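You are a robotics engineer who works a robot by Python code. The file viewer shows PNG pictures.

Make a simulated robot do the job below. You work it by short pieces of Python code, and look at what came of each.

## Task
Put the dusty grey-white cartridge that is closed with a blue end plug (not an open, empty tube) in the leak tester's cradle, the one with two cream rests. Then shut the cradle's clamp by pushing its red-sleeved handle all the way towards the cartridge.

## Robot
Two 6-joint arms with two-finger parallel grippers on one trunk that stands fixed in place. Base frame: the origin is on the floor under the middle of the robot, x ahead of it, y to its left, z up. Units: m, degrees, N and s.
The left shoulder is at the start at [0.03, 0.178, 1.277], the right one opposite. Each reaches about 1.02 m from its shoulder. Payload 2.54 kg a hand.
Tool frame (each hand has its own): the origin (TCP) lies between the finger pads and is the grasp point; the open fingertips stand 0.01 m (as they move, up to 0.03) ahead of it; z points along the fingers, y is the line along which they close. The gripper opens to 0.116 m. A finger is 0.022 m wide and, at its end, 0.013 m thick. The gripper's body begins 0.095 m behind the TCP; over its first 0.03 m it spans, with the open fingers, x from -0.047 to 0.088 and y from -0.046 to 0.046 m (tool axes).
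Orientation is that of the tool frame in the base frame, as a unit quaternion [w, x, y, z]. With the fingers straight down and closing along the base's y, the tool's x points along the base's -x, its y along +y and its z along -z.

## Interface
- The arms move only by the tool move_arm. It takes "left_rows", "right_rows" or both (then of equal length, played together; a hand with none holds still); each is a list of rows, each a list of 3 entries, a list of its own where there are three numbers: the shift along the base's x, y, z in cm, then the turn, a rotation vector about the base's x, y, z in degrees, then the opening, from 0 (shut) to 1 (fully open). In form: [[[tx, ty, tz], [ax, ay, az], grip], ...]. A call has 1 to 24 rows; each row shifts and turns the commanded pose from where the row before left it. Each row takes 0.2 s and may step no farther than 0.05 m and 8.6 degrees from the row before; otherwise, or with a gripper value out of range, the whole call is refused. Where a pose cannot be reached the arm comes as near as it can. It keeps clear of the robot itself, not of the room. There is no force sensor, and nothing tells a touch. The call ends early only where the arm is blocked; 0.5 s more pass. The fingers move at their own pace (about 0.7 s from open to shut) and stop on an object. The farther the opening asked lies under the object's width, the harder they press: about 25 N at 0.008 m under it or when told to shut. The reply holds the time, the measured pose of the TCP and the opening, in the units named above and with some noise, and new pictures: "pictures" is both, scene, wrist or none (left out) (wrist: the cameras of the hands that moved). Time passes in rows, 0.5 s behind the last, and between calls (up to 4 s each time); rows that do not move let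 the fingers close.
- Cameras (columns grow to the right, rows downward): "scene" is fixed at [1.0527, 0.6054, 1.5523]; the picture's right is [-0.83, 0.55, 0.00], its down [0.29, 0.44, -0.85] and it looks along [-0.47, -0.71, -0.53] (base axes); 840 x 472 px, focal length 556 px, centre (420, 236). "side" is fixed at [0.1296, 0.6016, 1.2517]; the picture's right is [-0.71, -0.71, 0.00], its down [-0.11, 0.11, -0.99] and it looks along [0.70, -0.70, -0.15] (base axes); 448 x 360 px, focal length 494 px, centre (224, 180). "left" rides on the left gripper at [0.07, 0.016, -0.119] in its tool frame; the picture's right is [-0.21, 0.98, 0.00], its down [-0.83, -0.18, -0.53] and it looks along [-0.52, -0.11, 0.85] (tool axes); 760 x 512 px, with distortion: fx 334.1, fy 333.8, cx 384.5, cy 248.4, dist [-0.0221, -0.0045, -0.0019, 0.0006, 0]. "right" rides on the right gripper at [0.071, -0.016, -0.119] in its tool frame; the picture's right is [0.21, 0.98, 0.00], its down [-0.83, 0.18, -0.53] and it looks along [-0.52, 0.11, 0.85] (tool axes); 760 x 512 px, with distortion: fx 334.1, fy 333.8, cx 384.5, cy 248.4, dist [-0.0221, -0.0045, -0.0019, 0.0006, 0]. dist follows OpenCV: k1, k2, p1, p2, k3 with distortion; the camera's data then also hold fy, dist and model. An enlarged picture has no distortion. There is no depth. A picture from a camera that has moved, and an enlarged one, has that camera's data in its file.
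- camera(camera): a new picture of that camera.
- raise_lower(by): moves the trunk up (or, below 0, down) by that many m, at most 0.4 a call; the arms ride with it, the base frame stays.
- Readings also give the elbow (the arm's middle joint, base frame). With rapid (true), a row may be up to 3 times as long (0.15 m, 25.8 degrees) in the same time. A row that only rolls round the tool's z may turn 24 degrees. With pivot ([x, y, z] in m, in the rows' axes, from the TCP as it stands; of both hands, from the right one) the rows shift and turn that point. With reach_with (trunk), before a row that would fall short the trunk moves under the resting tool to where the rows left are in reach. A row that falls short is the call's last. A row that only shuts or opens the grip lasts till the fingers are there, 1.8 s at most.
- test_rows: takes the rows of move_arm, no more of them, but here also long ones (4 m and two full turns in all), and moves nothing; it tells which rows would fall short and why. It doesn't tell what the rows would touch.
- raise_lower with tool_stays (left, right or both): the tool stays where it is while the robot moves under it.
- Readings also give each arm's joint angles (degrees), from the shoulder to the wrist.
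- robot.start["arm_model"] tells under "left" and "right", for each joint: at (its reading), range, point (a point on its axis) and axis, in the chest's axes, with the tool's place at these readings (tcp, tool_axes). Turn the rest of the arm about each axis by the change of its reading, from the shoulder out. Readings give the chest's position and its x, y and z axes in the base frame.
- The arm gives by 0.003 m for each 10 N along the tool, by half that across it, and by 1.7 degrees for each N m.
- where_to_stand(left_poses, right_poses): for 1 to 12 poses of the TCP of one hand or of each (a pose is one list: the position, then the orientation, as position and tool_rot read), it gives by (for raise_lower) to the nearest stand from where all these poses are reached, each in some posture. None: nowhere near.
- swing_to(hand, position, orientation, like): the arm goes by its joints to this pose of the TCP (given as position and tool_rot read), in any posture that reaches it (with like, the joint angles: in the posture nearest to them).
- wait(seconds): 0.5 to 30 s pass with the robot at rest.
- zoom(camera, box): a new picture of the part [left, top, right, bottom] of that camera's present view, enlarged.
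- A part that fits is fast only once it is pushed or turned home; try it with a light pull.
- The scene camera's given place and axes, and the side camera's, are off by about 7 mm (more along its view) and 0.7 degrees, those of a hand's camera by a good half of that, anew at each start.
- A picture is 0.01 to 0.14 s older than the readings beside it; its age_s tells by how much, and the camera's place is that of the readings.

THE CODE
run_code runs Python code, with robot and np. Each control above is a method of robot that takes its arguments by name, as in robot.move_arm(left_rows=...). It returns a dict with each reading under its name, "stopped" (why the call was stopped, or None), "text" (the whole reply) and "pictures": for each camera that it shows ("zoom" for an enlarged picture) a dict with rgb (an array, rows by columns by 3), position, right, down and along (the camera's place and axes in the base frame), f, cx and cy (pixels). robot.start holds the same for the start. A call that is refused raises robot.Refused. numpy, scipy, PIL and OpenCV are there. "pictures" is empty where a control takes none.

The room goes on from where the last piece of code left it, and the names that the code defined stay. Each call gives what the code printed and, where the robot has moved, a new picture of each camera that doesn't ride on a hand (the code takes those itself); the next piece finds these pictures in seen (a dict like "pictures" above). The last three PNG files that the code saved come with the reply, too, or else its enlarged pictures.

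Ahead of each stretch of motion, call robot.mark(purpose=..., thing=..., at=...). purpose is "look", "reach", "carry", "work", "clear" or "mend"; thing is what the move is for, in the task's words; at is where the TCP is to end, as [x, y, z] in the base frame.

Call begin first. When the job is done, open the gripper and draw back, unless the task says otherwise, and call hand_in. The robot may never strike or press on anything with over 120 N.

Request:
begin()

```text
The code runs in /workdir/runs/start0.
time_s: 0.0
left_position: [0.4387, 0.1632, 1.3082]
left_tool_rot: [0.0, 0.0, 1.0, -0.001]
left_opening: 0.116
left_joint angles: [-2.2, -1.8, 0.0, 103.4, 0.0, 89.9, 2.2]
left_elbow: [0.016, 0.1795, 1.6283]
right_position: [0.5359, -0.2451, 1.3202]
right_tool_rot: [0.0, 0.0, 1.0, 0.001]
right_opening: 0.1159
right_joint angles: [7.6, 13.9, 0.0, 99.2, 0.0, 89.9, -7.6]
right_elbow: [0.116, -0.1899, 1.6177]
trunk travel left (down, up): [-0.325, 0.215]
chest position: [0.003, -0.0004, 1.276]
chest axes: [[1.0, 0.0, -0.0024], [0.0, 1.0, 0.0002], [0.0024, -0.0002, 1.0]]
at 0 s; pictures: scene, side
```

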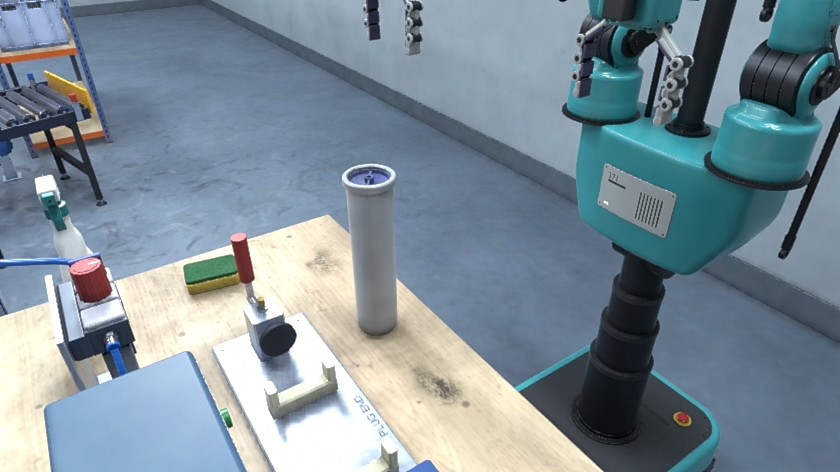

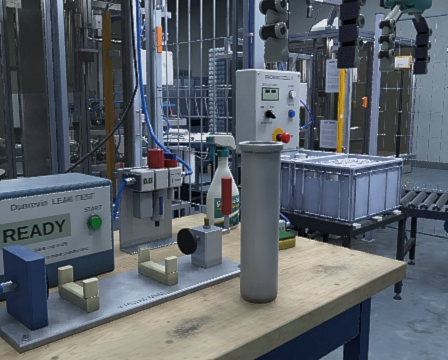

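```python
from PIL import Image
import json
print({k:v for k,v in robot.start.items() if k not in('pictures',)})
def save(p,name):
    Image.fromarray(np.asarray(p['rgb']).astype(np.uint8)).save(name)
P={}
for c in ['scene','side','left','right']:
    r=robot.camera(camera=c)
    p=r['pictures'][c]; P[c]=p
    print(c,{k:v for k,v in p.items() if k!='rgb'})
    save(p,c+'0.png')
```

```text
{'stopped': None, 'text': 'time_s: 0.0\nleft_position: [0.4387, 0.1632, 1.3082]\nleft_tool_rot: [0.0, 0.0, 1.0, -0.001]\nleft_opening: 0.116\nleft_joint angles: [-2.2, -1.8, 0.0, 103.4, 0.0, 89.9, 2.2]\nleft_elbow: [0.016, 0.1795, 1.6283]\nright_position: [0.5359, -0.2451, 1.3202]\nright_tool_rot: [0.0, 0.0, 1.0, 0.001]\nright_opening: 0.1159\nright_joint angles: [7.6, 13.9, 0.0, 99.2, 0.0, 89.9, -7.6]\nright_elbow: [0.116, -0.1899, 1.6177]\ntrunk travel left (down, up): [-0.325, 0.215]\nchest position: [0.003, -0.0004, 1.276]\nchest axes: [[1.0, 0.0, -0.0024], [0.0, 1.0, 0.0002], [0.0024, -0.0002, 1.0]]', 'time_s': 0.0, 'left_position': [0.4387, 0.1632, 1.3082], 'left_tool_rot': [0.0, 0.0, 1.0, -0.001], 'left_opening': 0.116, 'left_joint angles': [-2.2, -1.8, 0.0, 103.4, 0.0, 89.9, 2.2], 'left_elbow': [0.016, 0.1795, 1.6283], 'right_position': [0.5359, -0.2451, 1.3202], 'right_tool_rot': [0.0, 0.0, 1.0, 0.001], 'right_opening': 0.1159, 'right_joint angles': [7.6, 13.9, 0.0, 99.2, 0.0, 89.9, -7.6], 'right_elbow': [0.116, -0.1899, 1.6177], 'trunk travel left (down, up)': [-0.325, 0.215], 'chest position': [0.003, -0.0004, 1.276], 'chest axes': [[1.0, 0.0, -0.0024], [0.0, 1.0, 0.0002], [0.0024, -0.0002, 1.0]], 'arm_model': {'left': {'at': [-2.19, -1.81, 0.0, 103.36, 0.0, 89.91, 2.19], 'range': [[-129.0, 129.0], [-52.0, 84.0], [0.0, 0.0], [28.0, 167.0], [-164.0, 164.0], [-115.0, 115.0],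 [-172.0, 172.0]], 'point': [[0.0274, 0.1784, -0.1624], [0.027, 0.1784, 0.0013], [0.0234, 0.1785, 0.1074], [0.015, 0.1789, 0.3547], [0.3325, 0.1667, 0.2801], [0.4325, 0.1629, 0.2803], [0.4327, 0.1629, 0.2153]], 'axis': [[-0.0024, 0.0002, 1.0], [0.0, 0.0, 0.0], [0.0, 0.0, 0.0], [0.0, 0.0, 0.0], [-0.9993, 0.0383, -0.0024], [0.0383, 0.9993, -0.0001], [-0.0039, 0.0002, 1.0]], 'slides': [False, False, False, False, False, False, False], 'tcp': [0.4334, 0.1628, 0.0353], 'tool_axes': [[-1.0, 0.0, -0.0039], [0.0, 1.0, -0.0002], [0.0039, -0.0002, -1.0]]}, 'right': {'at': [7.6, 13.92, 0.0, 99.24, 0.01, 89.92, -7.6], 'range': [[-129.0, 129.0], [-52.0, 84.0], [0.0, 0.0], [28.0, 167.0], [-164.0, 164.0], [-115.0, 115.0], [-172.0, 172.0]], 'point': [[0.0274, -0.1779, -0.1623], [0.027, -0.1779, 0.0014], [0.052, -0.1812, 0.1044], [0.1105, -0.1891, 0.3448], [0.4299, -0.2317, 0.2932], [0.5291, -0.2449, 0.2934], [0.5293, -0.2449, 0.2284]], 'axis': [[0.0024, -0.0002, -1.0], [0.0, 0.0, 0.0], [0.0, 0.0, 0.0], [0.0, 0.0, 0.0], [0.9912, -0.1322, 0.0024], [0.1322, 0.9912, 0.0002], [0.0038, -0.0003, -1.0]], 'slides': [False, False, False, False, False, False, False], 'tcp': [0.53, -0.245, 0.0484], 'tool_axes': [[-1.0, 0.0, -0.0038], [0.0, 1.0, -0.0003], [0.0038, -0.0003, -1.0]]}}}
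scene {'position': array([1.0527, 0.6054, 1.5523]), 'right': array([-0.8336,  0.5524,  0.    ]), 'down': array([ 0.2929,  0.442 , -0.8479]), 'along': array([-0.4684, -0.7067, -0.5302]), 'f': 556.1, 'cx': 420.0, 'cy': 236.0, 'age_s': 0.099}
side {'position': array([0.1296, 0.6016, 1.2517]), 'right': array([-0.7056, -0.7086,  0.    ]), 'down': array([-0.1064,  0.1059, -0.9887]), 'along': array([ 0.7005, -0.6976, -0.1501]), 'f': 494.5, 'cx': 224.0, 'cy': 180.0, 'age_s': 0.069}
left {'position': array([0.3693, 0.1791, 1.4253]), 'right': array([2.158e-01, 9.764e-01, 8.000e-04]), 'down': array([ 0.8254, -0.1829,  0.5342]), 'along': array([ 0.5216, -0.1146, -0.8454]), 'f': 334.1, 'cx': 384.5, 'cy': 248.4, 'fy': 333.8, 'dist': array([-0.0221, -0.0045, -0.0019,  0.0006,  0.    ]), 'model': 'radial', 'age_s': 0.024}
right {'position': array([ 0.4655, -0.2613,  1.4404]), 'right': array([-2.154e-01,  9.765e-01,  6.000e-04]), 'down': array([0.8269, 0.1821, 0.5322]), 'along': array([ 0.5196,  0.1151, -0.8466]), 'f': 334.1, 'cx': 384.5, 'cy': 248.4, 'fy': 333.8, 'dist': array([-0.0221, -0.0045, -0.0019,  0.0006,  0.    ]), 'model': 'radial', 'age_s': 0.035}
at 0 s; pictures: side0.png, left0.png, right0.png
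```

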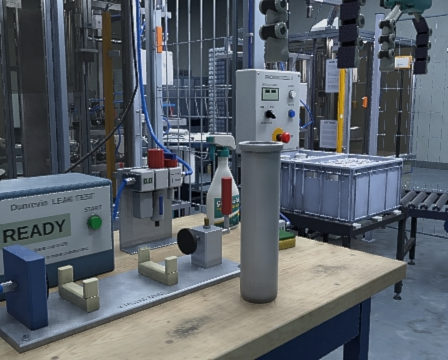

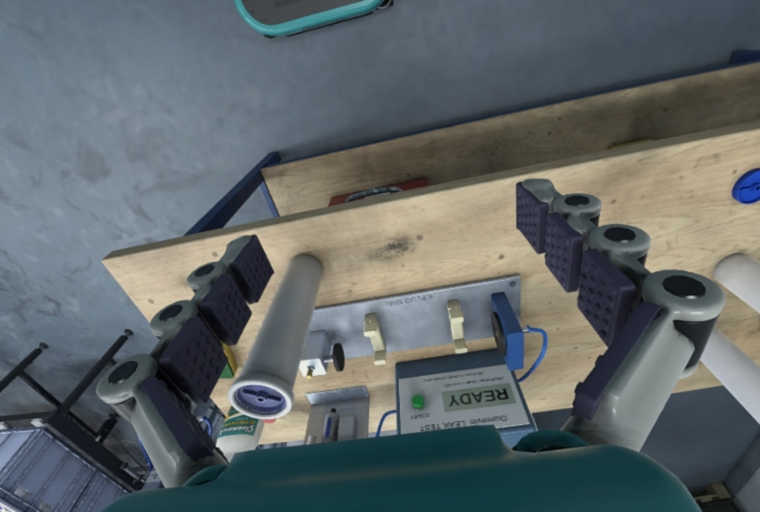

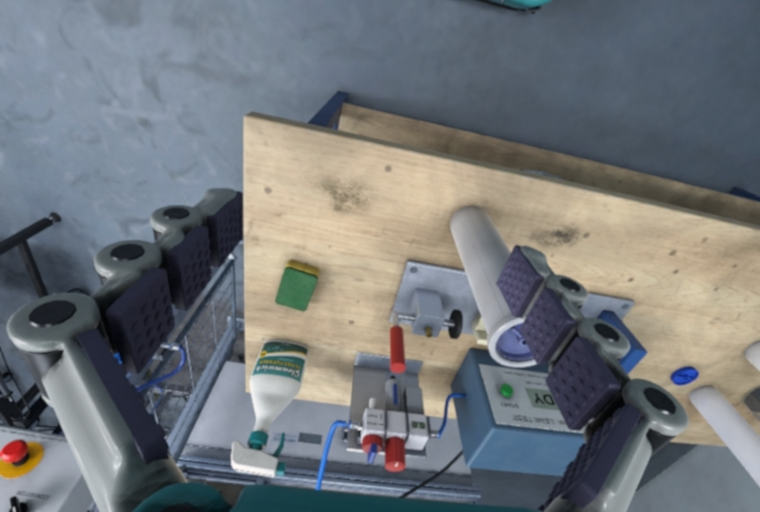

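```python
Z={}
def zoom(c,box,name):
    r=robot.zoom(camera=c,box=box); p=r['pictures']['zoom']; Z[name]=p; save(p,name+'.png'); 
    print(name,p['rgb'].shape,{k:v for k,v in p.items() if k!='rgb'}); return p
zoom('scene',[190,210,470,472],'z1')
zoom('left',[280,255,560,425],'z2')
zoom('side',[0,170,260,360],'z3')
```

```text
z1 (472, 840, 3) {'position': array([1.0527, 0.6054, 1.5523]), 'right': array([-0.8336,  0.5524,  0.    ]), 'down': array([ 0.2929,  0.442 , -0.8479]), 'along': array([-0.4684, -0.7067, -0.5302]), 'f': 1001.9, 'cx': 582.1, 'cy': 46.8, 'age_s': 0.099}
z2 (511, 760, 3) {'position': array([0.3693, 0.1791, 1.4253]), 'right': array([2.158e-01, 9.764e-01, 8.000e-04]), 'down': array([ 0.8254, -0.1829,  0.5342]), 'along': array([ 0.5216, -0.1146, -0.8454]), 'f': 894.1, 'cx': 283.1, 'cy': 5.6, 'age_s': 0.024}
z3 (360, 448, 3) {'position': array([0.1296, 0.6016, 1.2517]), 'right': array([-0.7056, -0.7086,  0.    ]), 'down': array([-0.1064,  0.1059, -0.9887]), 'along': array([ 0.7005, -0.6976, -0.1501]), 'f': 852.1, 'cx': 386.0, 'cy': 49.8, 'age_s': 0.069}
at 0 s; pictures: z1.png, z2.png, z3.png
```

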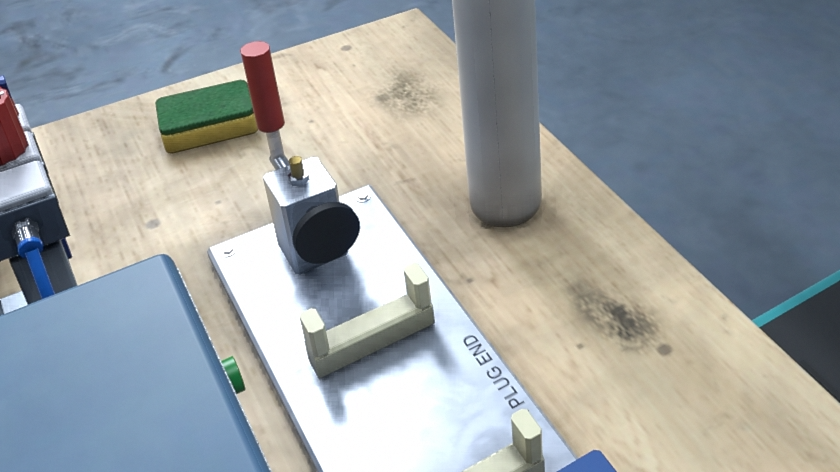

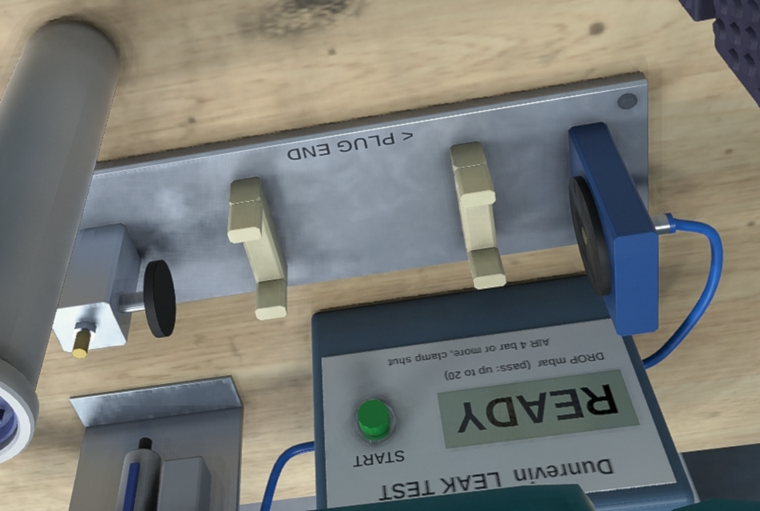

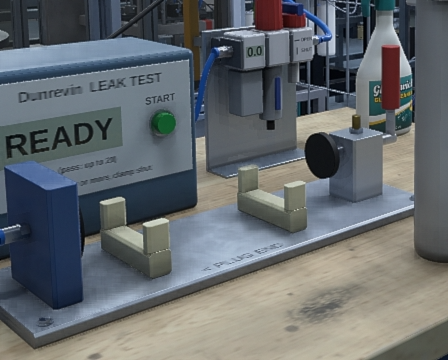

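```python
zoom('scene',[320,150,420,206],'z4')
zoom('scene',[200,225,360,365],'z5')
zoom('right',[360,250,500,385],'z6')
```

```text
z4 (472, 840, 3) {'position': array([1.0527, 0.6054, 1.5523]), 'right': array([-0.8336,  0.5524,  0.    ]), 'down': array([ 0.2929,  0.442 , -0.8479]), 'along': array([-0.4684, -0.7067, -0.5302]), 'f': 4671.6, 'cx': 840.0, 'cy': 723.2, 'age_s': 0.099}
z5 (472, 840, 3) {'position': array([1.0527, 0.6054, 1.5523]), 'right': array([-0.8336,  0.5524,  0.    ]), 'down': array([ 0.2929,  0.442 , -0.8479]), 'along': array([-0.4684, -0.7067, -0.5302]), 'f': 1875.0, 'cx': 892.0, 'cy': 37.1, 'age_s': 0.099}
z6 (511, 760, 3) {'position': array([ 0.4655, -0.2613,  1.4404]), 'right': array([-2.154e-01,  9.765e-01,  6.000e-04]), 'down': array([0.8269, 0.1821, 0.5322]), 'along': array([ 0.5196,  0.1151, -0.8466]), 'f': 1251.4, 'cx': 208.1, 'cy': -6.2, 'age_s': 0.035}
at 0 s; pictures: z4.png, z5.png, z6.png
```

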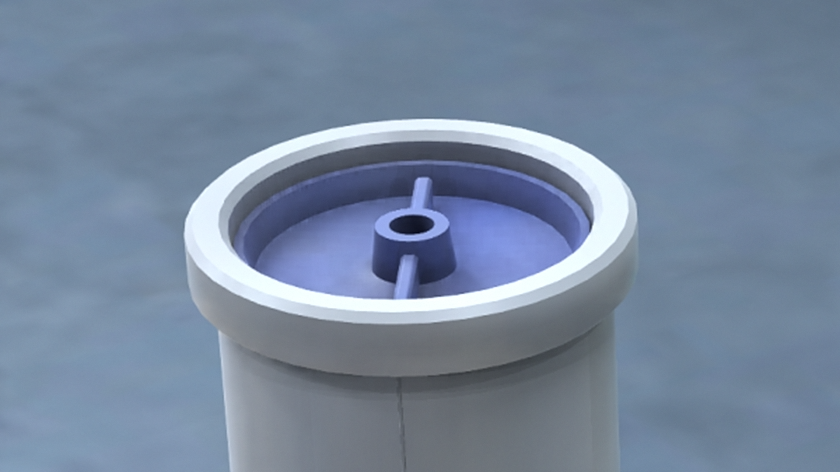

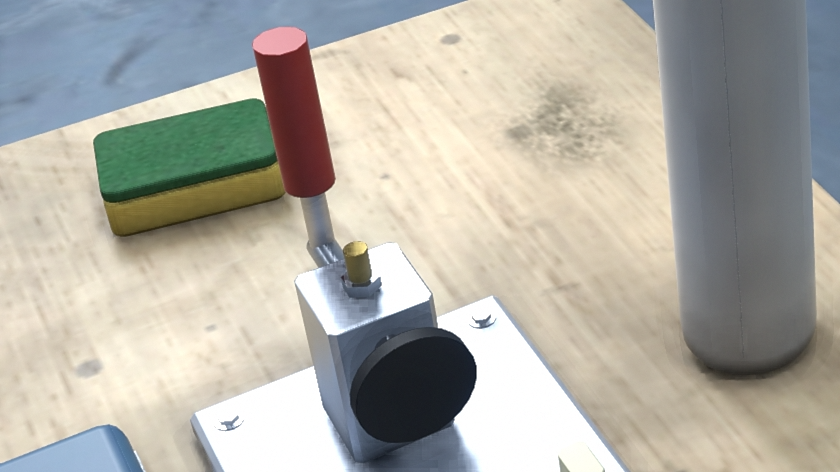

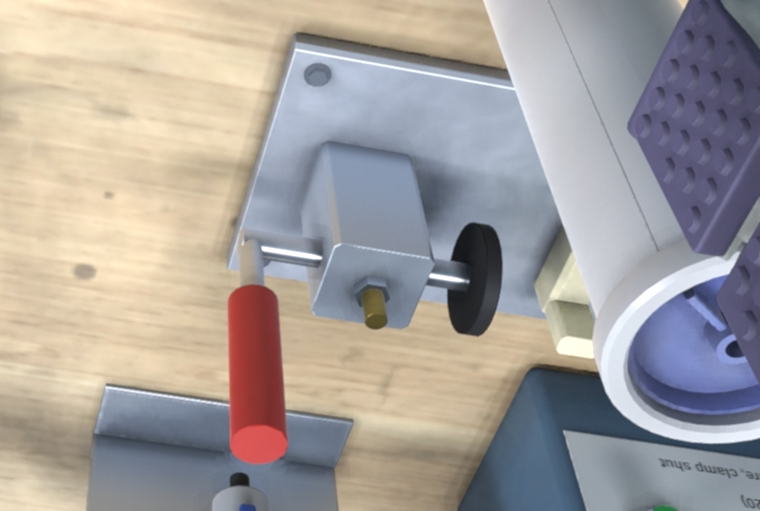

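```python
zoom('side',[150,130,320,310],'z7')
zoom('left',[620,150,760,430],'z8')
zoom('right',[620,300,760,512],'z9')
```

```text
z7 (360, 448, 3) {'position': array([0.1296, 0.6016, 1.2517]), 'right': array([-0.7056, -0.7086,  0.    ]), 'down': array([-0.1064,  0.1059, -0.9887]), 'along': array([ 0.7005, -0.6976, -0.1501]), 'f': 989.1, 'cx': 202.0, 'cy': 100.0, 'age_s': 0.069}
z8 (511, 760, 3) {'position': array([0.3693, 0.1791, 1.4253]), 'right': array([2.158e-01, 9.764e-01, 8.000e-04]), 'down': array([ 0.8254, -0.1829,  0.5342]), 'along': array([ 0.5216, -0.1146, -0.8454]), 'f': 579.3, 'cx': 8.8, 'cy': 176.0, 'age_s': 0.024}
z9 (511, 760, 3) {'position': array([ 0.4655, -0.2613,  1.4404]), 'right': array([-2.154e-01,  9.765e-01,  6.000e-04]), 'down': array([0.8269, 0.1821, 0.5322]), 'along': array([ 0.5196,  0.1151, -0.8466]), 'f': 732.2, 'cx': -189.4, 'cy': -115.5, 'age_s': 0.035}
at 0 s; pictures: z7.png, z8.png, z9.png
```

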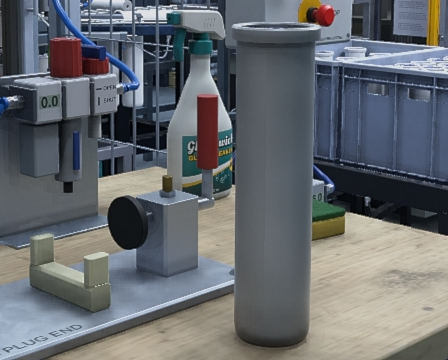

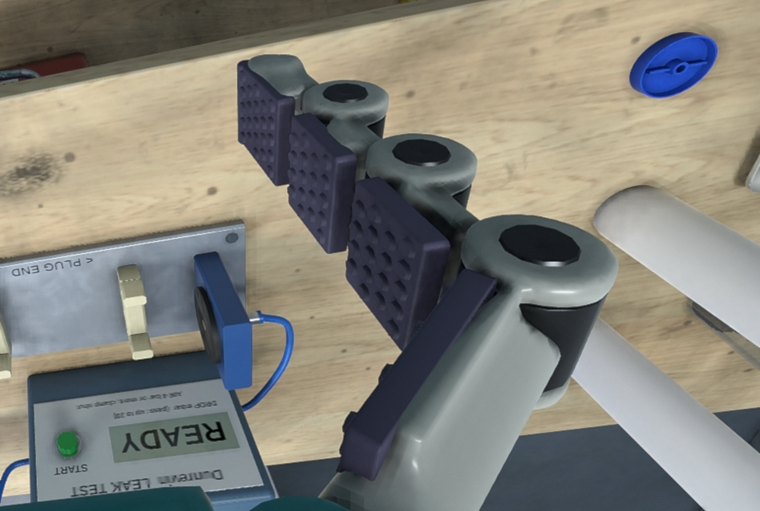

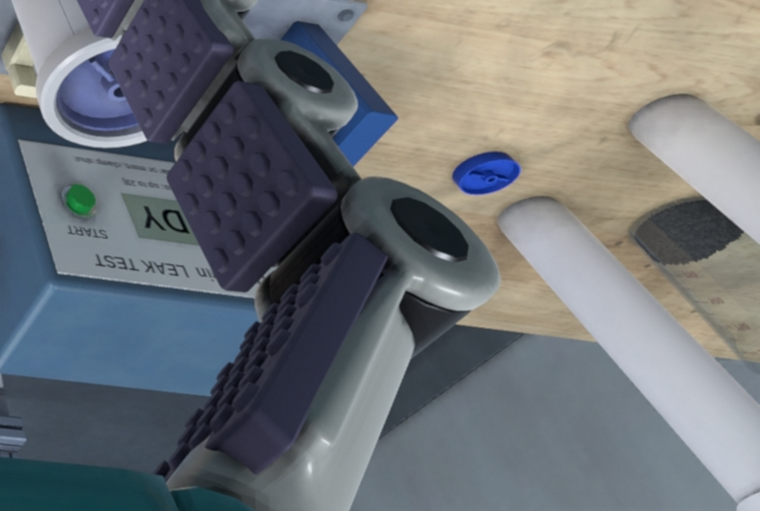

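```python
import cv2
from scipy.optimize import least_squares
from scipy.spatial.transform import Rotation as Rot
np.set_printoptions(precision=4,suppress=True)
def normpt(p,u,v):
    if 'dist' in p and p.get('dist') is not None:
        K=np.array([[p['f'],0,p['cx']],[0,p['fy'],p['cy']],[0,0,1]])
        x=cv2.undistortPoints(np.array([[[u,v]]],float),K,np.array(p['dist']))[0,0]
        return x
    return np.array([(u-p['cx'])/p['f'],(v-p['cy'])/p['f']])
def Rc(p): return np.array([p['right'],p['down'],p['along']]).T
def ray(p,u,v):
    x=normpt(p,u,v); d=Rc(p)@np.array([x[0],x[1],1]); return np.array(p['position']),d/np.linalg.norm(d)
def tri(rs):
    A=np.zeros((3,3));b=np.zeros(3)
    for o,d in rs:
        M=np.eye(3)-np.outer(d,d);A+=M;b+=M@o
    X=np.linalg.solve(A,b)
    return X,[np.linalg.norm(np.cross(X-o,d)) for o,d in rs]
def onz(p,u,v,z):
    o,d=ray(p,u,v); return o+d*(z-o[2])/d[2]
IM={**Z,**P}
camof={'z1':'scene','z4':'scene','z5':'scene','z2':'left','z8':'left','z3':'side','z7':'side','z6':'right','z9':'right','scene':'scene','left':'left','right':'right','side':'side'}
obs={
'plug':[('z4',411,224),('z6',735,350),('left',262,398)],
'red':[('z5',280,41),('z6',258,444),('z7',208,96)],
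'brass':[('z5',355,247),('z6',375,322),('z2',80,353),('z7',167,177)],
'scr1':[('z5',481,317),('z6',317,74)],
'scr2':[('z2',627,101),('z3',45,321),('z9',345,15)],
'R1n':[('z1',415,272),('z2',244,235),('z3',294,184),('z7',96,256)],
'R1f':[('z1',312,319),('z2',271,313),('z3',248,168),('z7',42,237),('z6',575,346)],
'R2n':[('z1',525,421),('z2',478,198),('z3',156,222)],
'R2f':[('z2',489,281),('z3',113,201)],
'btn':[('z2',373,415),('z9',78,199),('z3',166,124)],
'bluecap':[('z8',680,68),('z9',492,177)],
'corner':[('scene',329,214),('right',245,114),('left',103,259),('side',407,263)],
}
for k,o in obs.items():
    X,e=tri([ray(IM[n],u,v) for n,u,v in o]); print(k,X,np.round(e,4))
```

```text
plug [ 0.7044 -0.0518  1.1865] [0.006  0.0027 0.0081]
red [ 0.8832 -0.1512  1.0977] [0.0024 0.005  0.0059]
brass [ 0.8829 -0.0886  1.0166] [0.0034 0.0051 0.0058 0.0059]
scr1 [ 0.8199 -0.1262  0.9212] [0.0005 0.0005]
scr2 [0.8137 0.3312 0.9204] [0.0027 0.0044 0.0039]
R1n [0.8372 0.0413 0.9675] [0.0033 0.0057 0.0019 0.0027]
R1f [0.9249 0.0415 0.9685] [0.0019 0.0057 0.0042 0.0043 0.0054]
R2n [0.836  0.2116 0.9685] [0.0023 0.0043 0.0036]
R2f [0.9145 0.2132 0.9726] [0.0029 0.0029]
btn [0.9941 0.1071 1.0214] [0.0052 0.0069 0.0057]
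bluecap [0.7654 0.5481 1.0206] [0.1545 0.1545]
corner [ 0.6041 -0.4492  0.8985] [0.0094 0.0019 0.0111 0.004 ]
at 0 s; pictures: none, as the robot has not moved
```

```python
zoom('left',[420,265,540,385],'y1')
zoom('left',[295,285,415,385],'y2')
zoom('side',[0,235,120,350],'y3')
```

```text
y1 (511, 760, 3) {'position': array([0.3693, 0.1791, 1.4253]), 'right': array([0.2158, 0.9764, 0.0008]), 'down': array([ 0.8254, -0.1829,  0.5342]), 'along': array([ 0.5216, -0.1146, -0.8454]), 'f': 1402.0, 'cx': -24.1, 'cy': -70.0, 'age_s': 0.024}
y2 (511, 760, 3) {'position': array([0.3693, 0.1791, 1.4253]), 'right': array([0.2158, 0.9764, 0.0008]), 'down': array([ 0.8254, -0.1829,  0.5342]), 'along': array([ 0.5216, -0.1146, -0.8454]), 'f': 1685.5, 'cx': 530.2, 'cy': -185.1, 'age_s': 0.024}
y3 (360, 448, 3) {'position': array([0.1296, 0.6016, 1.2517]), 'right': array([-0.7056, -0.7086,  0.    ]), 'down': array([-0.1064,  0.1059, -0.9887]), 'along': array([ 0.7005, -0.6976, -0.1501]), 'f': 1548.1, 'cx': 701.2, 'cy': -172.2, 'age_s': 0.069}
at 0 s; pictures: y1.png, y2.png, y3.png
```

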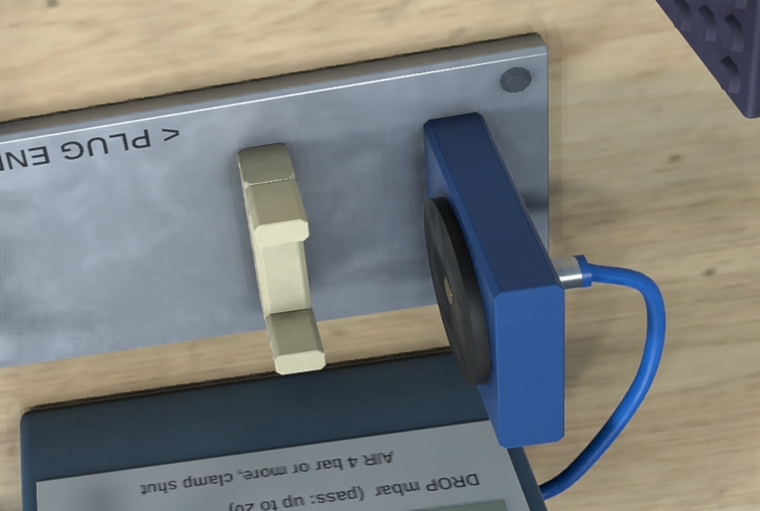

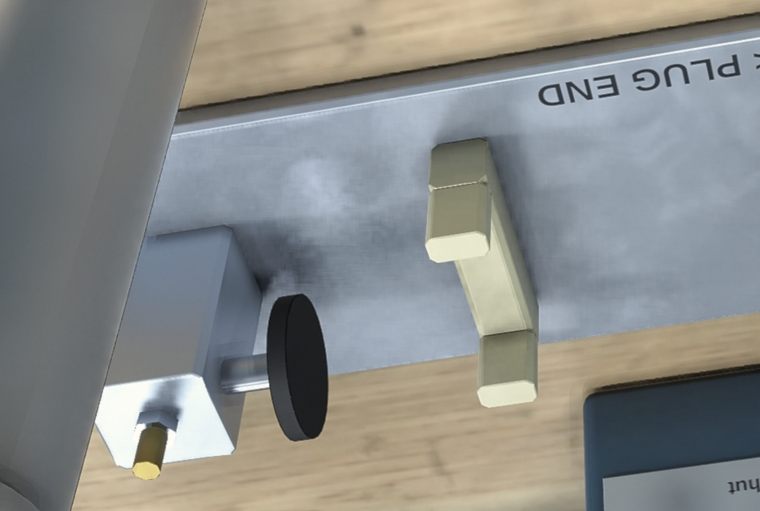

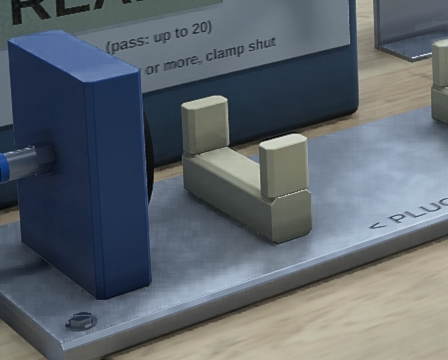

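```python
zoom('side',[125,205,245,305],'y4')
zoom('scene',[250,345,450,472],'y5')
zoom('left',[205,240,385,430],'y6')
```

```text
y4 (360, 448, 3) {'position': array([0.1296, 0.6016, 1.2517]), 'right': array([-0.7056, -0.7086,  0.    ]), 'down': array([-0.1064,  0.1059, -0.9887]), 'along': array([ 0.7005, -0.6976, -0.1501]), 'f': 1780.4, 'cx': 364.4, 'cy': -90.0, 'age_s': 0.069}
y5 (472, 840, 3) {'position': array([1.0527, 0.6054, 1.5523]), 'right': array([-0.8336,  0.5524,  0.    ]), 'down': array([ 0.2929,  0.442 , -0.8479]), 'along': array([-0.4684, -0.7067, -0.5302]), 'f': 2066.9, 'cx': 680.2, 'cy': -405.1, 'age_s': 0.099}
y6 (511, 760, 3) {'position': array([0.3693, 0.1791, 1.4253]), 'right': array([0.2158, 0.9764, 0.0008]), 'down': array([ 0.8254, -0.1829,  0.5342]), 'along': array([ 0.5216, -0.1146, -0.8454]), 'f': 880.7, 'cx': 620.4, 'cy': 21.9, 'age_s': 0.024}
at 0 s; pictures: y4.png, y5.png, y6.png
```

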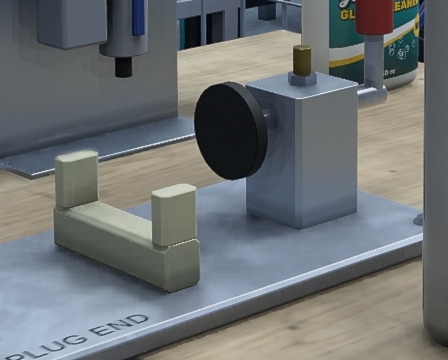

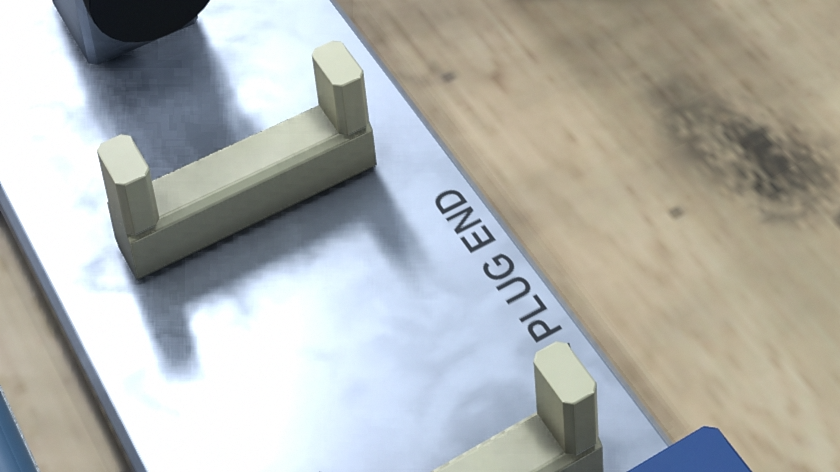

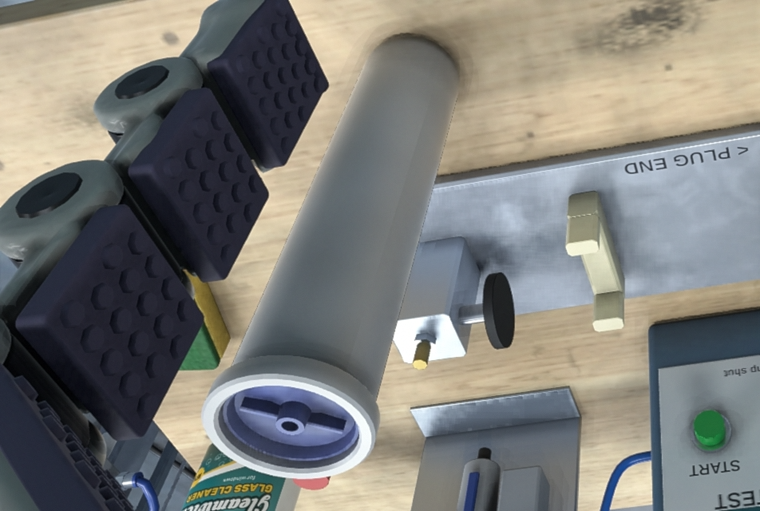

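```python
IM={**Z,**P}
camof.update({'y1':'left','y2':'left','y6':'left','y3':'side','y4':'side','y5':'scene'})
obs={
'plug':[('z4',411,224),('z6',735,350),('y6',291,426)],
'red':[('z5',280,41),('z6',258,444),('z7',208,96)],
'brass':[('z5',355,247),('z6',375,322),('y2',146,470),('y4',302,47)],
'scr1':[('z5',481,316),('z6',317,74),('y4',421,218)],
'scr2':[('y1',515,79),('y3',81,318),('z9',345,15)],
'R1n':[('y5',338,63),('y2',457,247),('y4',173,190)],
'R1f':[('y5',123,159),('y2',507,394),('y4',76,156),('z6',576,346)],
'R2n':[('y5',565,372),('y1',282,233),('y3',283,142)],
'R2f':[('y1',300,362),('y3',204,102)],
'btn':[('z2',373,413),('z9',78,199),('z3',166,124)],
'corner':[('scene',329,214),('right',245,114),('left',103,259),('side',407,263)],
'pad':[('z5',416,388),('y2',307,366),('y4',225,131)],
'bl_nm':[('y1',497,293),('y3',140,68),('y5',712,427)],  # blue block top near, -y corner
'bl_np':[('y1',562,288),('y3',96,81),('z9',396,118)],
'bl_fp':[('y1',564,441),('y3',9,41)],
'bl_fm':[('y1',500,447),('y3',57,31)],
'spot':[('y5',676,212),('y2',357,31),('y6',668,68)],
'spot2':[('z5',450,39),('right',388,168)],
'spot3':[('z5',89,368),('z6',84,271)],
}
cams=['scene','side','left','right']
sig={'scene':(0.007,0.7),'side':(0.007,0.7),'left':(0.004,0.4),'right':(0.004,0.4)}
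keys=list(obs)
def BA():
    X0=[tri([ray(IM[n],u,v) for n,u,v in obs[k]])[0] for k in keys]
    x0=np.concatenate([np.zeros(24),np.ravel(X0)])
    def res(x):
        r=[]
        D={c:x[6*i:6*i+6] for i,c in enumerate(cams)}
        X=dict(zip(keys,x[24:].reshape(-1,3)))
        for c in cams:
            r+=list(D[c][:3]/sig[c][0]*1.3)+list(D[c][3:]/np.radians(sig[c][1])*1.3)
        for k in keys:
            for n,u,v in obs[k]:
                p=IM[n];d=D[camof[n]]
                R=Rot.from_rotvec(d[3:]).as_matrix()@Rc(p)
                q=R.T@(X[k]-p['position']-d[:3])
                s=0.5/P[camof[n]]['f']*(2 if k in('corner','btn','pad') or k.startswith('bl') else 1)
                r+=list((q[:2]/q[2]-normpt(p,u,v))/s)
        for a,b in [('R1n','R1f'),('R1n','R2n'),('R1n','R2f'),('scr1','scr2'),('spot','spot2'),('spot','spot3'),('spot','corner'),('bl_nm','bl_np'),('bl_nm','bl_fm'),('bl_nm','bl_fp')]:
            r.append((X[a][2]-X[b][2])/0.0007)
        return np.array(r)
    s=least_squares(res,x0,loss='soft_l1')
    return {c:s.x[6*i:6*i+6] for i,c in enumerate(cams)},dict(zip(keys,s.x[24:].reshape(-1,3))),s
D,X,s=BA()
for c in cams: print(c,D[c][:3],np.degrees(D[c][3:]))
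for k in keys: print(k,X[k])
print(np.round(s.fun,1))
```

```text
scene [-0.     -0.0069 -0.0009] [ 0.4154 -0.5939 -0.5393]
side [-0.0031  0.0055  0.0027] [0.0296 0.1297 0.3443]
left [-0.0002 -0.0001  0.0036] [-0.3154  0.0956  0.0803]
right [ 0.0011  0.0002 -0.0074] [0.0556 0.0162 0.0208]
plug [ 0.7049 -0.053   1.1836]
red [ 0.8845 -0.1472  1.094 ]
brass [ 0.8848 -0.0875  1.0147]
scr1 [ 0.8206 -0.1249  0.9149]
scr2 [0.8188 0.3341 0.9149]
R1n [0.8417 0.0443 0.9657]
R1f [0.9289 0.0439 0.9658]
R2n [0.8417 0.214  0.9655]
R2f [0.9289 0.2143 0.9657]
btn [0.9997 0.1089 1.0168]
corner [ 0.6048 -0.445   0.8991]
pad [ 0.8855 -0.0285  0.9747]
bl_nm [0.8366 0.2918 1.0233]
bl_np [0.8354 0.3163 1.0235]
bl_fp [0.9332 0.3183 1.0233]
bl_fm [0.9336 0.2921 1.0232]
spot [0.7423 0.1303 0.8995]
spot2 [ 0.641  -0.2173  0.8999]
spot3 [ 0.9953 -0.2175  0.8997]
[ -0.   -1.3  -0.2   0.8  -1.1  -1.   -0.6   1.    0.5   0.1   0.2   0.6
  -0.1  -0.    1.2  -1.    0.3   0.3   0.4   0.1  -2.4   0.2   0.1   0.1
  -0.3   0.5   0.3  -0.1  -0.4   0.2   0.   -0.4  -0.1  -0.2  -0.7   0.2
   0.1  -0.1  -0.3  -0.4   0.5   0.1  -0.1  -0.3  -0.1   0.    0.3   1.
   1.2   0.9   0.4   0.4   0.7   0.6   0.2   0.6  -0.2  -0.2   0.4  -0.2
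   0.1   0.2  -0.1   0.2  -0.   -0.5   0.3  -0.1   0.1   0.3   0.3   0.2
  -0.6   0.   -0.2  -0.8  -0.1  -0.   -0.1   0.   -0.    0.8   0.1  -1.
  -0.2  -0.    0.3  -0.7   0.7   0.1  -1.    0.9  -0.2  -0.2   0.    0.
   0.    0.    0.   -0.   -0.3   0.8  -0.2   0.3   0.3  -0.1  -1.1  -0.5
  -1.6  -0.3  -0.2  -0.5  -0.6  -0.6  -0.5  -0.6   0.3  -0.1   0.1  -0.5
  -0.7  -1.4 104.8 -50.    0.1   0.7 149.4  57.8  -1.8   0.3  -0.3   0.1
   0.1  -0.6  -0.2   0.3  -0.    0.1  -0.6  -0.3   0.5  -0.3   0.2  -0. ]
at 0 s; pictures: none, as the robot has not moved
```

```python
obs['spot2']=[('z5',450,39),('right',268,190)]
D,X,s=BA()
for c in cams: print(c,D[c][:3],np.degrees(D[c][3:]))
for k in keys: print(k,X[k])
print(np.abs(s.fun).max())
def corr(p,cam):
    d=D[cam]; R=Rot.from_rotvec(d[3:]).as_matrix()@Rc(p)
    q=dict(p); q['position']=p['position']+d[:3]; q['right'],q['down'],q['along']=R.T; return q
C={n:corr(IM[n],camof[n]) for n in camof}
def proj(p,Xs):
    Xs=np.atleast_2d(Xs); q=(Xs-p['position'])@Rc(p)
    if p.get('dist') is not None:
        K=np.array([[p['f'],0,p['cx']],[0,p['fy'],p['cy']],[0,0,1]])
        return cv2.projectPoints(q.reshape(-1,1,3),np.zeros(3),np.zeros(3),K,np.array(p['dist']))[0][:,0]
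    return q[:,:2]/q[:,2:]*p['f']+[p['cx'],p['cy']]
# silhouette of vertical cylinder
sil=[('z5',654,0),('z5',682,310),('z5',806,0),('z5',816,310),('z4',220,340),('z4',613,330),('z4',229,465),('z4',618,465),('z7',236,60),('z7',315,60),('z7',234,320),('z7',309,320),('y6',358,80),('y6',240,350),('y6',456,90),('y6',380,390),('z6',487,3),('z6',592,305)]
def f(x):
    r=[]
    for n,u,v in sil:
        o,d=ray(C[n],u,v); nn=np.cross(d,[0,0,1]); nn/=np.linalg.norm(nn)
        r.append(abs(nn@(np.array([x[0],x[1],0])-o))-x[2])
    return r
s2=least_squares(f,[0.705,-0.053,0.035]); print(s2.x,np.round(s2.fun,4))
# rim
rim=[('z4',184,240),('z4',638,240),('z7',232,33),('z7',321,33)]
for n,u,v in rim:
    o,d=ray(C[n],u,v); nn=np.cross(d,[0,0,1]); nn/=np.linalg.norm(nn); print(nn@(np.array([*s2.x[:2],0])-o))
def circ(c,ax,r,n=72):
    ax=np.array(ax,float); a=np.cross(ax,[1,0.1,0.2]);a/=np.linalg.norm(a);b=np.cross(ax,a)
    t=np.linspace(0,2*np.pi,n); return np.array(c)+r*(np.outer(np.cos(t),a)+np.outer(np.sin(t),b))
def overlay(p,curves,name):
    im=np.ascontiguousarray(np.asarray(p['rgb']).astype(np.uint8)).copy()
    for cu in curves:
        uv=proj(p,cu); cv2.polylines(im,[np.round(uv*16).astype(np.int32)],False,(255,0,0),1,cv2.LINE_AA,4)
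    Image.fromarray(im).save(name)
cx,cy,cr=s2.x
cur=[circ([cx,cy,1.188],[0,0,1],0.038),circ([cx,cy,1.178],[0,0,1],0.038),circ([cx,cy,0.9],[0,0,1],cr-0.006),circ([cx,cy,0.91],[0,0,1],cr),circ([0.885,0.286,0.975],[0,1,0],0.04),circ([0.885,-0.0285,0.975],[0,1,0],0.025)]
overlay(C['z4'],cur,'o1.png');overlay(C['y1'],cur,'o2.png');overlay(C['z5'],cur,'o3.png')
```

```text
scene [-0.0006 -0.0051 -0.0027] [ 0.2235 -0.5021 -0.3825]
side [-0.0028  0.0056  0.0032] [0.0079 0.137  0.3194]
left [-0.      0.0001  0.0048] [-0.3714  0.1408  0.0818]
right [ 0.0011 -0.0001 -0.0056] [ 0.0453  0.0861 -0.0235]
plug [ 0.7053 -0.0533  1.1845]
red [ 0.885  -0.1478  1.0947]
brass [ 0.8851 -0.0881  1.0153]
scr1 [ 0.8208 -0.1256  0.9157]
scr2 [0.8187 0.3338 0.9156]
R1n [0.8418 0.0439 0.9663]
R1f [0.9289 0.0436 0.9664]
R2n [0.8415 0.2138 0.9662]
R2f [0.9288 0.2141 0.9663]
btn [1.     0.1085 1.0174]
corner [ 0.6049 -0.4467  0.8993]
pad [ 0.8857 -0.0289  0.9754]
bl_nm [0.8364 0.2918 1.0239]
bl_np [0.8356 0.3162 1.0241]
bl_fp [0.933  0.3181 1.0239]
bl_fm [0.9334 0.2919 1.0238]
spot [0.7423 0.1296 0.8995]
spot2 [ 0.7219 -0.4082  0.8995]
spot3 [ 0.9957 -0.2186  0.8998]
104.50458686413923
[ 0.7048 -0.0534  0.0345] [ 0.0002 -0.0005  0.0002 -0.0002  0.0006 -0.0002  0.0009 -0.0002  0.0002
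  0.0008  0.0004 -0.0001  0.0001 -0.     -0.0018  0.0012 -0.0011 -0.0005]
0.03978753923179039
-0.03925232561139463
0.038420642446487026
-0.04014061006543313
at 0 s; pictures: o1.png, o2.png, o3.png
```

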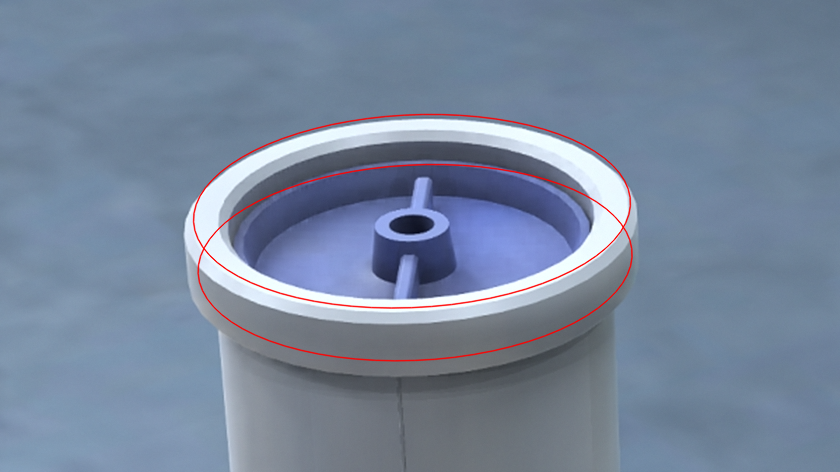

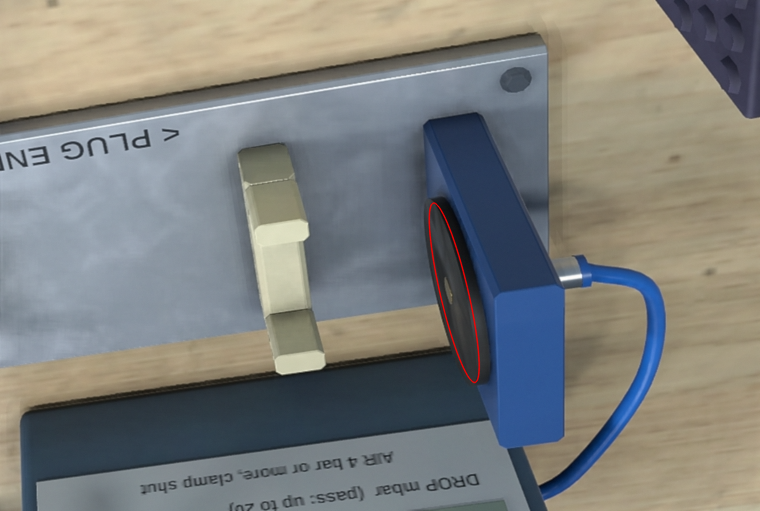

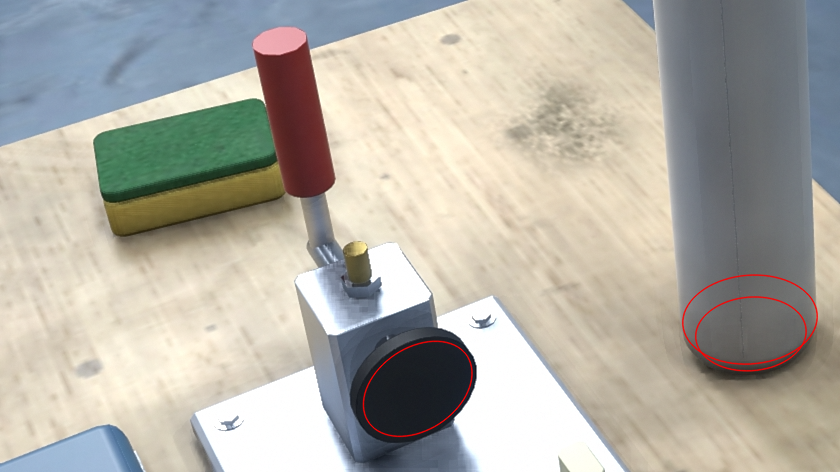

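```python
obs['spot']=[('y5',676,212),('y6',668,68)]
D,X,s=BA(); print(np.abs(s.fun).max())
for c in cams: print(c,D[c][:3],np.degrees(D[c][3:]))
for k in keys: print(k,X[k])
C={n:corr(IM[n],camof[n]) for n in camof}
s2=least_squares(f,[0.705,-0.053,0.035]); print(s2.x)
def q2R(q): return Rot.from_quat([q[1],q[2],q[3],q[0]])
def R2q(R): 
    x,y,z,w=R.as_quat(); return [float(w),float(x),float(y),float(z)]
Rdown=q2R([0,0,1,0])
def Rtool(yaw,pitch): # pitch below horizontal
    return Rot.from_euler('z',yaw,degrees=True)*Rot.from_euler('y',-(90-pitch),degrees=True)*Rdown
YAW,PIT,TILT=-19,20,32
G=np.array([s2.x[0],s2.x[1],1.046]); RG=Rtool(YAW,PIT)
PRE=G-0.10*RG.as_matrix()[:,2]
RP=Rot.from_euler('y',90-TILT,degrees=True)*Rot.from_euler('x',-90,degrees=True)*Rtool(0,PIT)
PL=np.array([0.8853,0.131,0.975])
print(RG.as_matrix(),RP.as_matrix(),(RP*RG.inv()).apply([0,0,1]),np.degrees((RP*RG.inv()).magnitude()))
RH=Rtool(0,35)
L=[list(PRE)+R2q(RG),list(G)+R2q(RG),list(PL+[0,0,0.1])+R2q(RP),list(PL)+R2q(RP)]
Rr=[[0.885,-0.2,1.06]+R2q(RH),[0.885,-0.14,1.06]+R2q(RH)]
L=[[float(a) for a in l] for l in L]
print(robot.where_to_stand(left_poses=L)['text'])
print(robot.where_to_stand(right_poses=Rr)['text'])
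def ik(p,R,sh):
    M=R.as_matrix(); W=np.array(p)-0.245*M[:,2]-sh
    j1=np.arctan2(W[1],W[0]); h=np.hypot(W[0],W[1])-0.1; d=np.hypot(h,W[2]); el=np.arctan2(W[2],h)
    a=np.arccos(np.clip((0.3536**2+d*d-0.3264**2)/(2*0.3536*d),-1,1)); e=el+a
    E=0.3536*np.array([np.cos(e),np.sin(e)]); F=np.array([h,W[2]])-E
    z=Rot.from_euler('z',-j1).apply(M[:,2])
    return np.round([np.degrees(j1),90-np.degrees(e),np.degrees(np.arctan2(F[0],F[1]))%360,np.degrees(np.arctan2(z[1],-z[2])),np.degrees(np.arccos(z[0])),d*1000],0)
for dz in [0,-0.08,-0.12,-0.16,-0.2]:
    sh=np.array([0.03,0.178,1.277+dz])
    print(dz,[ik(l[:3],q2R(l[3:]),sh) for l in L], ik(Rr[0][:3],RH,sh*[1,-1,1]))
```

```text
1.940147286502385
scene [-0.0004 -0.0048 -0.002 ] [ 0.2741 -0.5072 -0.394 ]
side [-0.0029  0.0058  0.0028] [0.0119 0.1342 0.3189]
left [-0.     -0.0002  0.0044] [-0.36    0.1453  0.1041]
right [ 0.0011  0.0001 -0.006 ] [ 0.0402  0.0952 -0.0429]
plug [ 0.7051 -0.0533  1.1843]
red [ 0.885  -0.1477  1.0943]
brass [ 0.8851 -0.088   1.0149]
scr1 [ 0.8208 -0.1255  0.9152]
scr2 [0.8187 0.3339 0.9151]
R1n [0.8417 0.0439 0.9658]
R1f [0.9289 0.0437 0.9659]
R2n [0.8414 0.214  0.9657]
R2f [0.9289 0.2141 0.9659]
btn [1.0001 0.1086 1.0169]
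corner [ 0.6048 -0.4467  0.8987]
pad [ 0.8857 -0.0289  0.9749]
bl_nm [0.8363 0.2919 1.0235]
bl_np [0.8356 0.3163 1.0237]
bl_fp [0.9331 0.3181 1.0235]
bl_fm [0.9335 0.292  1.0233]
spot [0.7419 0.1303 0.8989]
spot2 [ 0.7218 -0.4081  0.8988]
spot3 [ 0.9958 -0.2186  0.8992]
[ 0.7046 -0.0533  0.0345]
[[-0.3234  0.3256  0.8885]
 [ 0.1114  0.9455 -0.3059]
 [-0.9397 -0.     -0.342 ]] [[-0.1812 -0.848   0.498 ]
 [-0.9397  0.     -0.342 ]
 [ 0.29   -0.5299 -0.7969]] [-0.  1.  0.] 112.80055230851634
by: -0.1
by: 0.0
0 [array([-19.,  53., 179.,  -0.,  20., 310.]), array([-19.,  61., 167.,  -0.,  20., 410.]), array([  3.,  70., 113., -25.,  61., 634.]), array([  3.,  81., 119., -25.,  61., 643.])] [ -2.  65. 134.   3.  35. 560.]
-0.08 [array([-19.,  37., 166.,  -0.,  20., 291.]), array([-19.,  48., 158.,  -0.,  20., 389.]), array([  3.,  64., 104., -25.,  61., 638.]), array([  3.,  72., 114., -25.,  61., 635.])] [ -2.  56. 127.   3.  35. 555.]
-0.12 [array([-19.,  29., 158.,  -0.,  20., 289.]), array([-19.,  42., 153.,  -0.,  20., 384.]), array([  3.,  62.,  99., -25.,  61., 644.]), array([  3.,  69., 111., -25.,  61., 634.])] [ -2.  52. 122.   3.  35. 556.]
-0.16 [array([-19.,  21., 150.,  -0.,  20., 293.]), array([-19.,  36., 147.,  -0.,  20., 383.]), array([  3.,  61.,  93., -25.,  61., 652.]), array([  3.,  65., 107., -25.,  61., 636.])] [ -2.  49. 117.   3.  35. 561.]
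-0.2 [array([-19.,  14., 142.,  -0.,  20., 302.]), array([-19.,  30., 141.,  -0.,  20., 387.]), array([  3.,  61.,  86., -25.,  61., 663.]), array([  3.,  63., 102., -25.,  61., 641.])] [ -2.  46. 112.   3.  35. 568.]
at 0 s; pictures: scene, side
```

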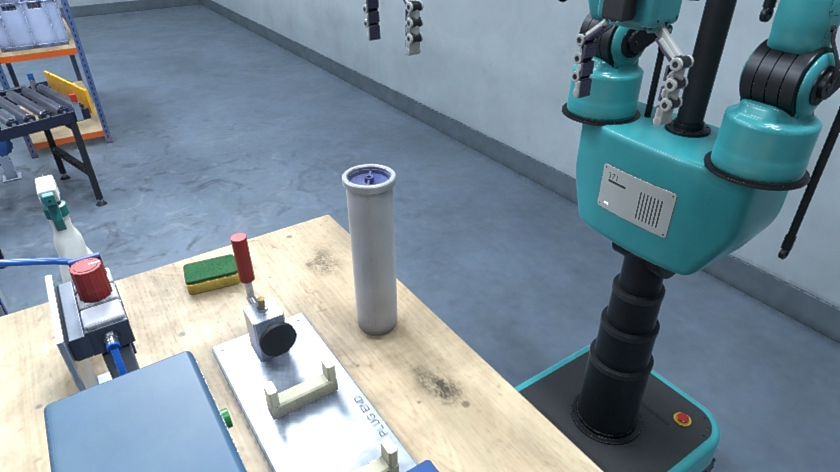

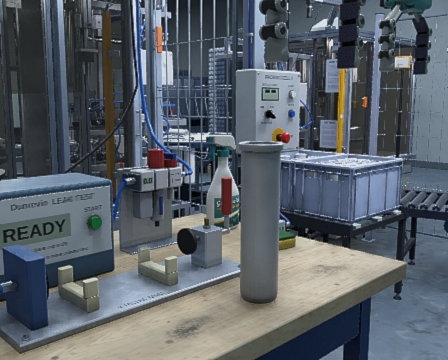

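```python
from scipy.spatial.transform import Slerp
def mkrows(p0,R0,poses):
    rows=[];p,R=np.array(p0,float),R0
    for q,S,g in poses:
        rows.append([[float(a) for a in (np.array(q)-p)*100],[float(a) for a in np.degrees((S*R.inv()).as_rotvec())],float(g)])
        p,R=np.array(q,float),S
    return rows
def ease(n,a=0.25):
    t=np.linspace(0,1,2001); v=np.clip(np.minimum(t,1-t)/a,0,1)*0.85+0.15; s=np.cumsum(v); s=(s-s[0])/(s[-1]-s[0])
    return np.interp(np.arange(1,n+1)/n,t,s)
def line(p0,R0,p1,R1,n,g0,g1=None,a=0.25):
    g1=g0 if g1 is None else g1
    sl=Slerp([0,1],Rot.concatenate([R0,R1]))
    return [(np.array(p0)+(np.array(p1)-np.array(p0))*s,sl(min(s,1)),g0+(g1-g0)*s) for s in ease(n,a)]
def lim(rows): return max(np.linalg.norm(r[0]) for r in rows),max(np.linalg.norm(r[1]) for r in rows)
def show(r):
    print(r['text'])
def pose(r,h): return np.array(r[h+'_position']),q2R(r[h+'_tool_rot'])
robot.mark(purpose='reach',thing='dusty grey-white cartridge with the blue end plug',at=[float(a) for a in G])
r=robot.raise_lower(by=-0.13); show(r)
pL,RL=pose(r,'left'); pR,RR=pose(r,'right')
ps=line(pL,RL,PRE,RG,12,1.0)
rows=mkrows(pL,RL,ps); print(lim(rows))
t=robot.test_rows(left_rows=rows+mkrows(PRE,RG,line(PRE,RG,G,RG,5,1.0))); print(t['text'])
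```

```text
time_s: 2.3
left_position: [0.44, 0.1616, 1.1776]
left_tool_rot: [-0.001, 0.0, 1.0, -0.001]
left_opening: 0.116
left_joint angles: [-2.2, -1.7, 0.0, 103.3, 0.0, 90.0, 2.2]
left_elbow: [0.019, 0.1784, 1.5013]
right_position: [0.5363, -0.2454, 1.1904]
right_tool_rot: [0.0, 0.0, 1.0, 0.001]
right_opening: 0.1159
right_joint angles: [7.6, 13.9, 0.0, 99.2, 0.0, 90.0, -7.6]
right_elbow: [0.1138, -0.1895, 1.4913]
trunk travel left (down, up): [-0.195, 0.345]
chest position: [0.0025, -0.0008, 1.1458]
chest axes: [[1.0, 0.0, -0.0024], [0.0, 1.0, 0.0002], [0.0024, -0.0002, 1.0]]
(np.float64(2.8850254617466993), np.float64(7.651397753312283))
every row is in reach
at 2 s; pictures: scene, side
```

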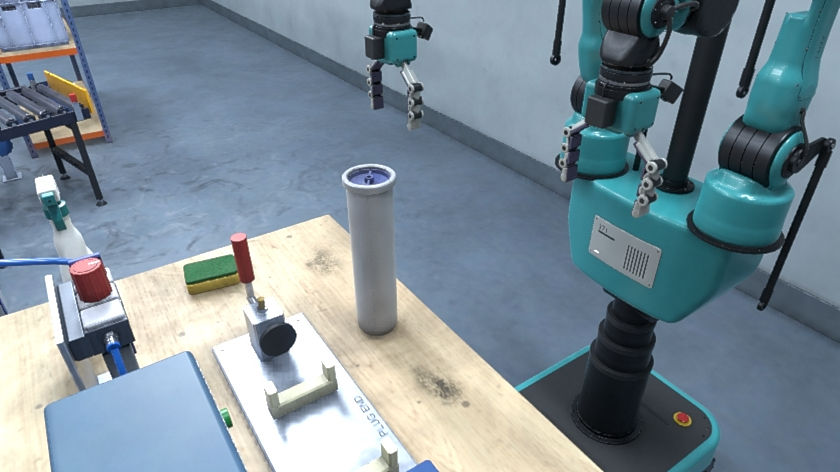

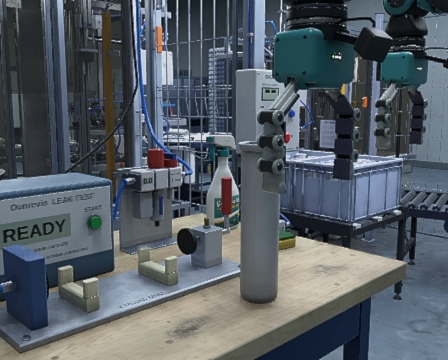

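```python
r=robot.move_arm(left_rows=rows,pictures='wrist'); show(r)
cmdL=(PRE.copy(),RG)
print(PRE,R2q(RG))
pl=r['pictures']['left']
# hand camera corrections, kept in the tool frame
R0=Rdown
Dt={h:(R0.inv().apply(D[h][:3]),R0.inv().apply(D[h][3:])) for h in ['left','right']}
def corrh(p,h,R):
    dt,dr=R.apply(Dt[h][0]),R.apply(Dt[h][1]); M=Rot.from_rotvec(dr).as_matrix()@Rc(p)
    q=dict(p); q['position']=p['position']+dt; q['right'],q['down'],q['along']=M.T; return q
def cylsil(p,a,b,r):
    a,b=np.array(a),np.array(b); ax=(b-a)/np.linalg.norm(b-a); v=p['position']-a; v-=ax*(v@ax); d=np.linalg.norm(v); v/=d; w=np.cross(ax,v)
    c=r/d; s=np.sqrt(1-c*c); t=np.linspace(0,1,30)[:,None]
    return [a+(b-a)*t+r*(c*v+k*s*w) for k in(1,-1)]
pc=corrh(pl,'left',pose(r,'left')[1])
cx,cy=G[:2]
cur=cylsil(pc,[cx,cy,0.91],[cx,cy,1.176],0.0345)+[circ([cx,cy,1.176],[0,0,1],0.0395)]+[circ(X[k],[0,0,1],0.004) for k in ['R1n','R1f','R2n','R2f','red','brass','scr1']]
overlay(pc,cur,'o1.png')
```

```text
time_s: 5.9
left_position: [0.6151, -0.0209, 1.0826]
left_tool_rot: [0.565, 0.134, 0.809, -0.095]
left_opening: 0.116
left_joint angles: [-19.0, 25.5, 0.0, 156.0, -0.3, 19.9, 0.4]
left_elbow: [0.1748, 0.1302, 1.4669]
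right_position: [0.5363, -0.2459, 1.1899]
right_tool_rot: [0.0, 0.0, 1.0, 0.001]
right_opening: 0.1159
right_joint angles: [7.6, 13.9, 0.0, 99.3, 0.0, 90.0, -7.6]
right_elbow: [0.1138, -0.1895, 1.4913]
left joints allow a turn about the tool's z of: [170.0, -170.0]
trunk travel left (down, up): [-0.195, 0.345]
chest position: [0.0028, -0.0013, 1.1457]
chest axes: [[1.0, 0.0, -0.0026], [0.0, 1.0, 0.0006], [0.0026, -0.0006, 1.0]]
[ 0.6157 -0.0227  1.0802] [0.565710180554073, 0.13519908374577788, 0.8079178667520212, -0.09466741759783952]
at 6 s; pictures: scene, side, o1.png
```

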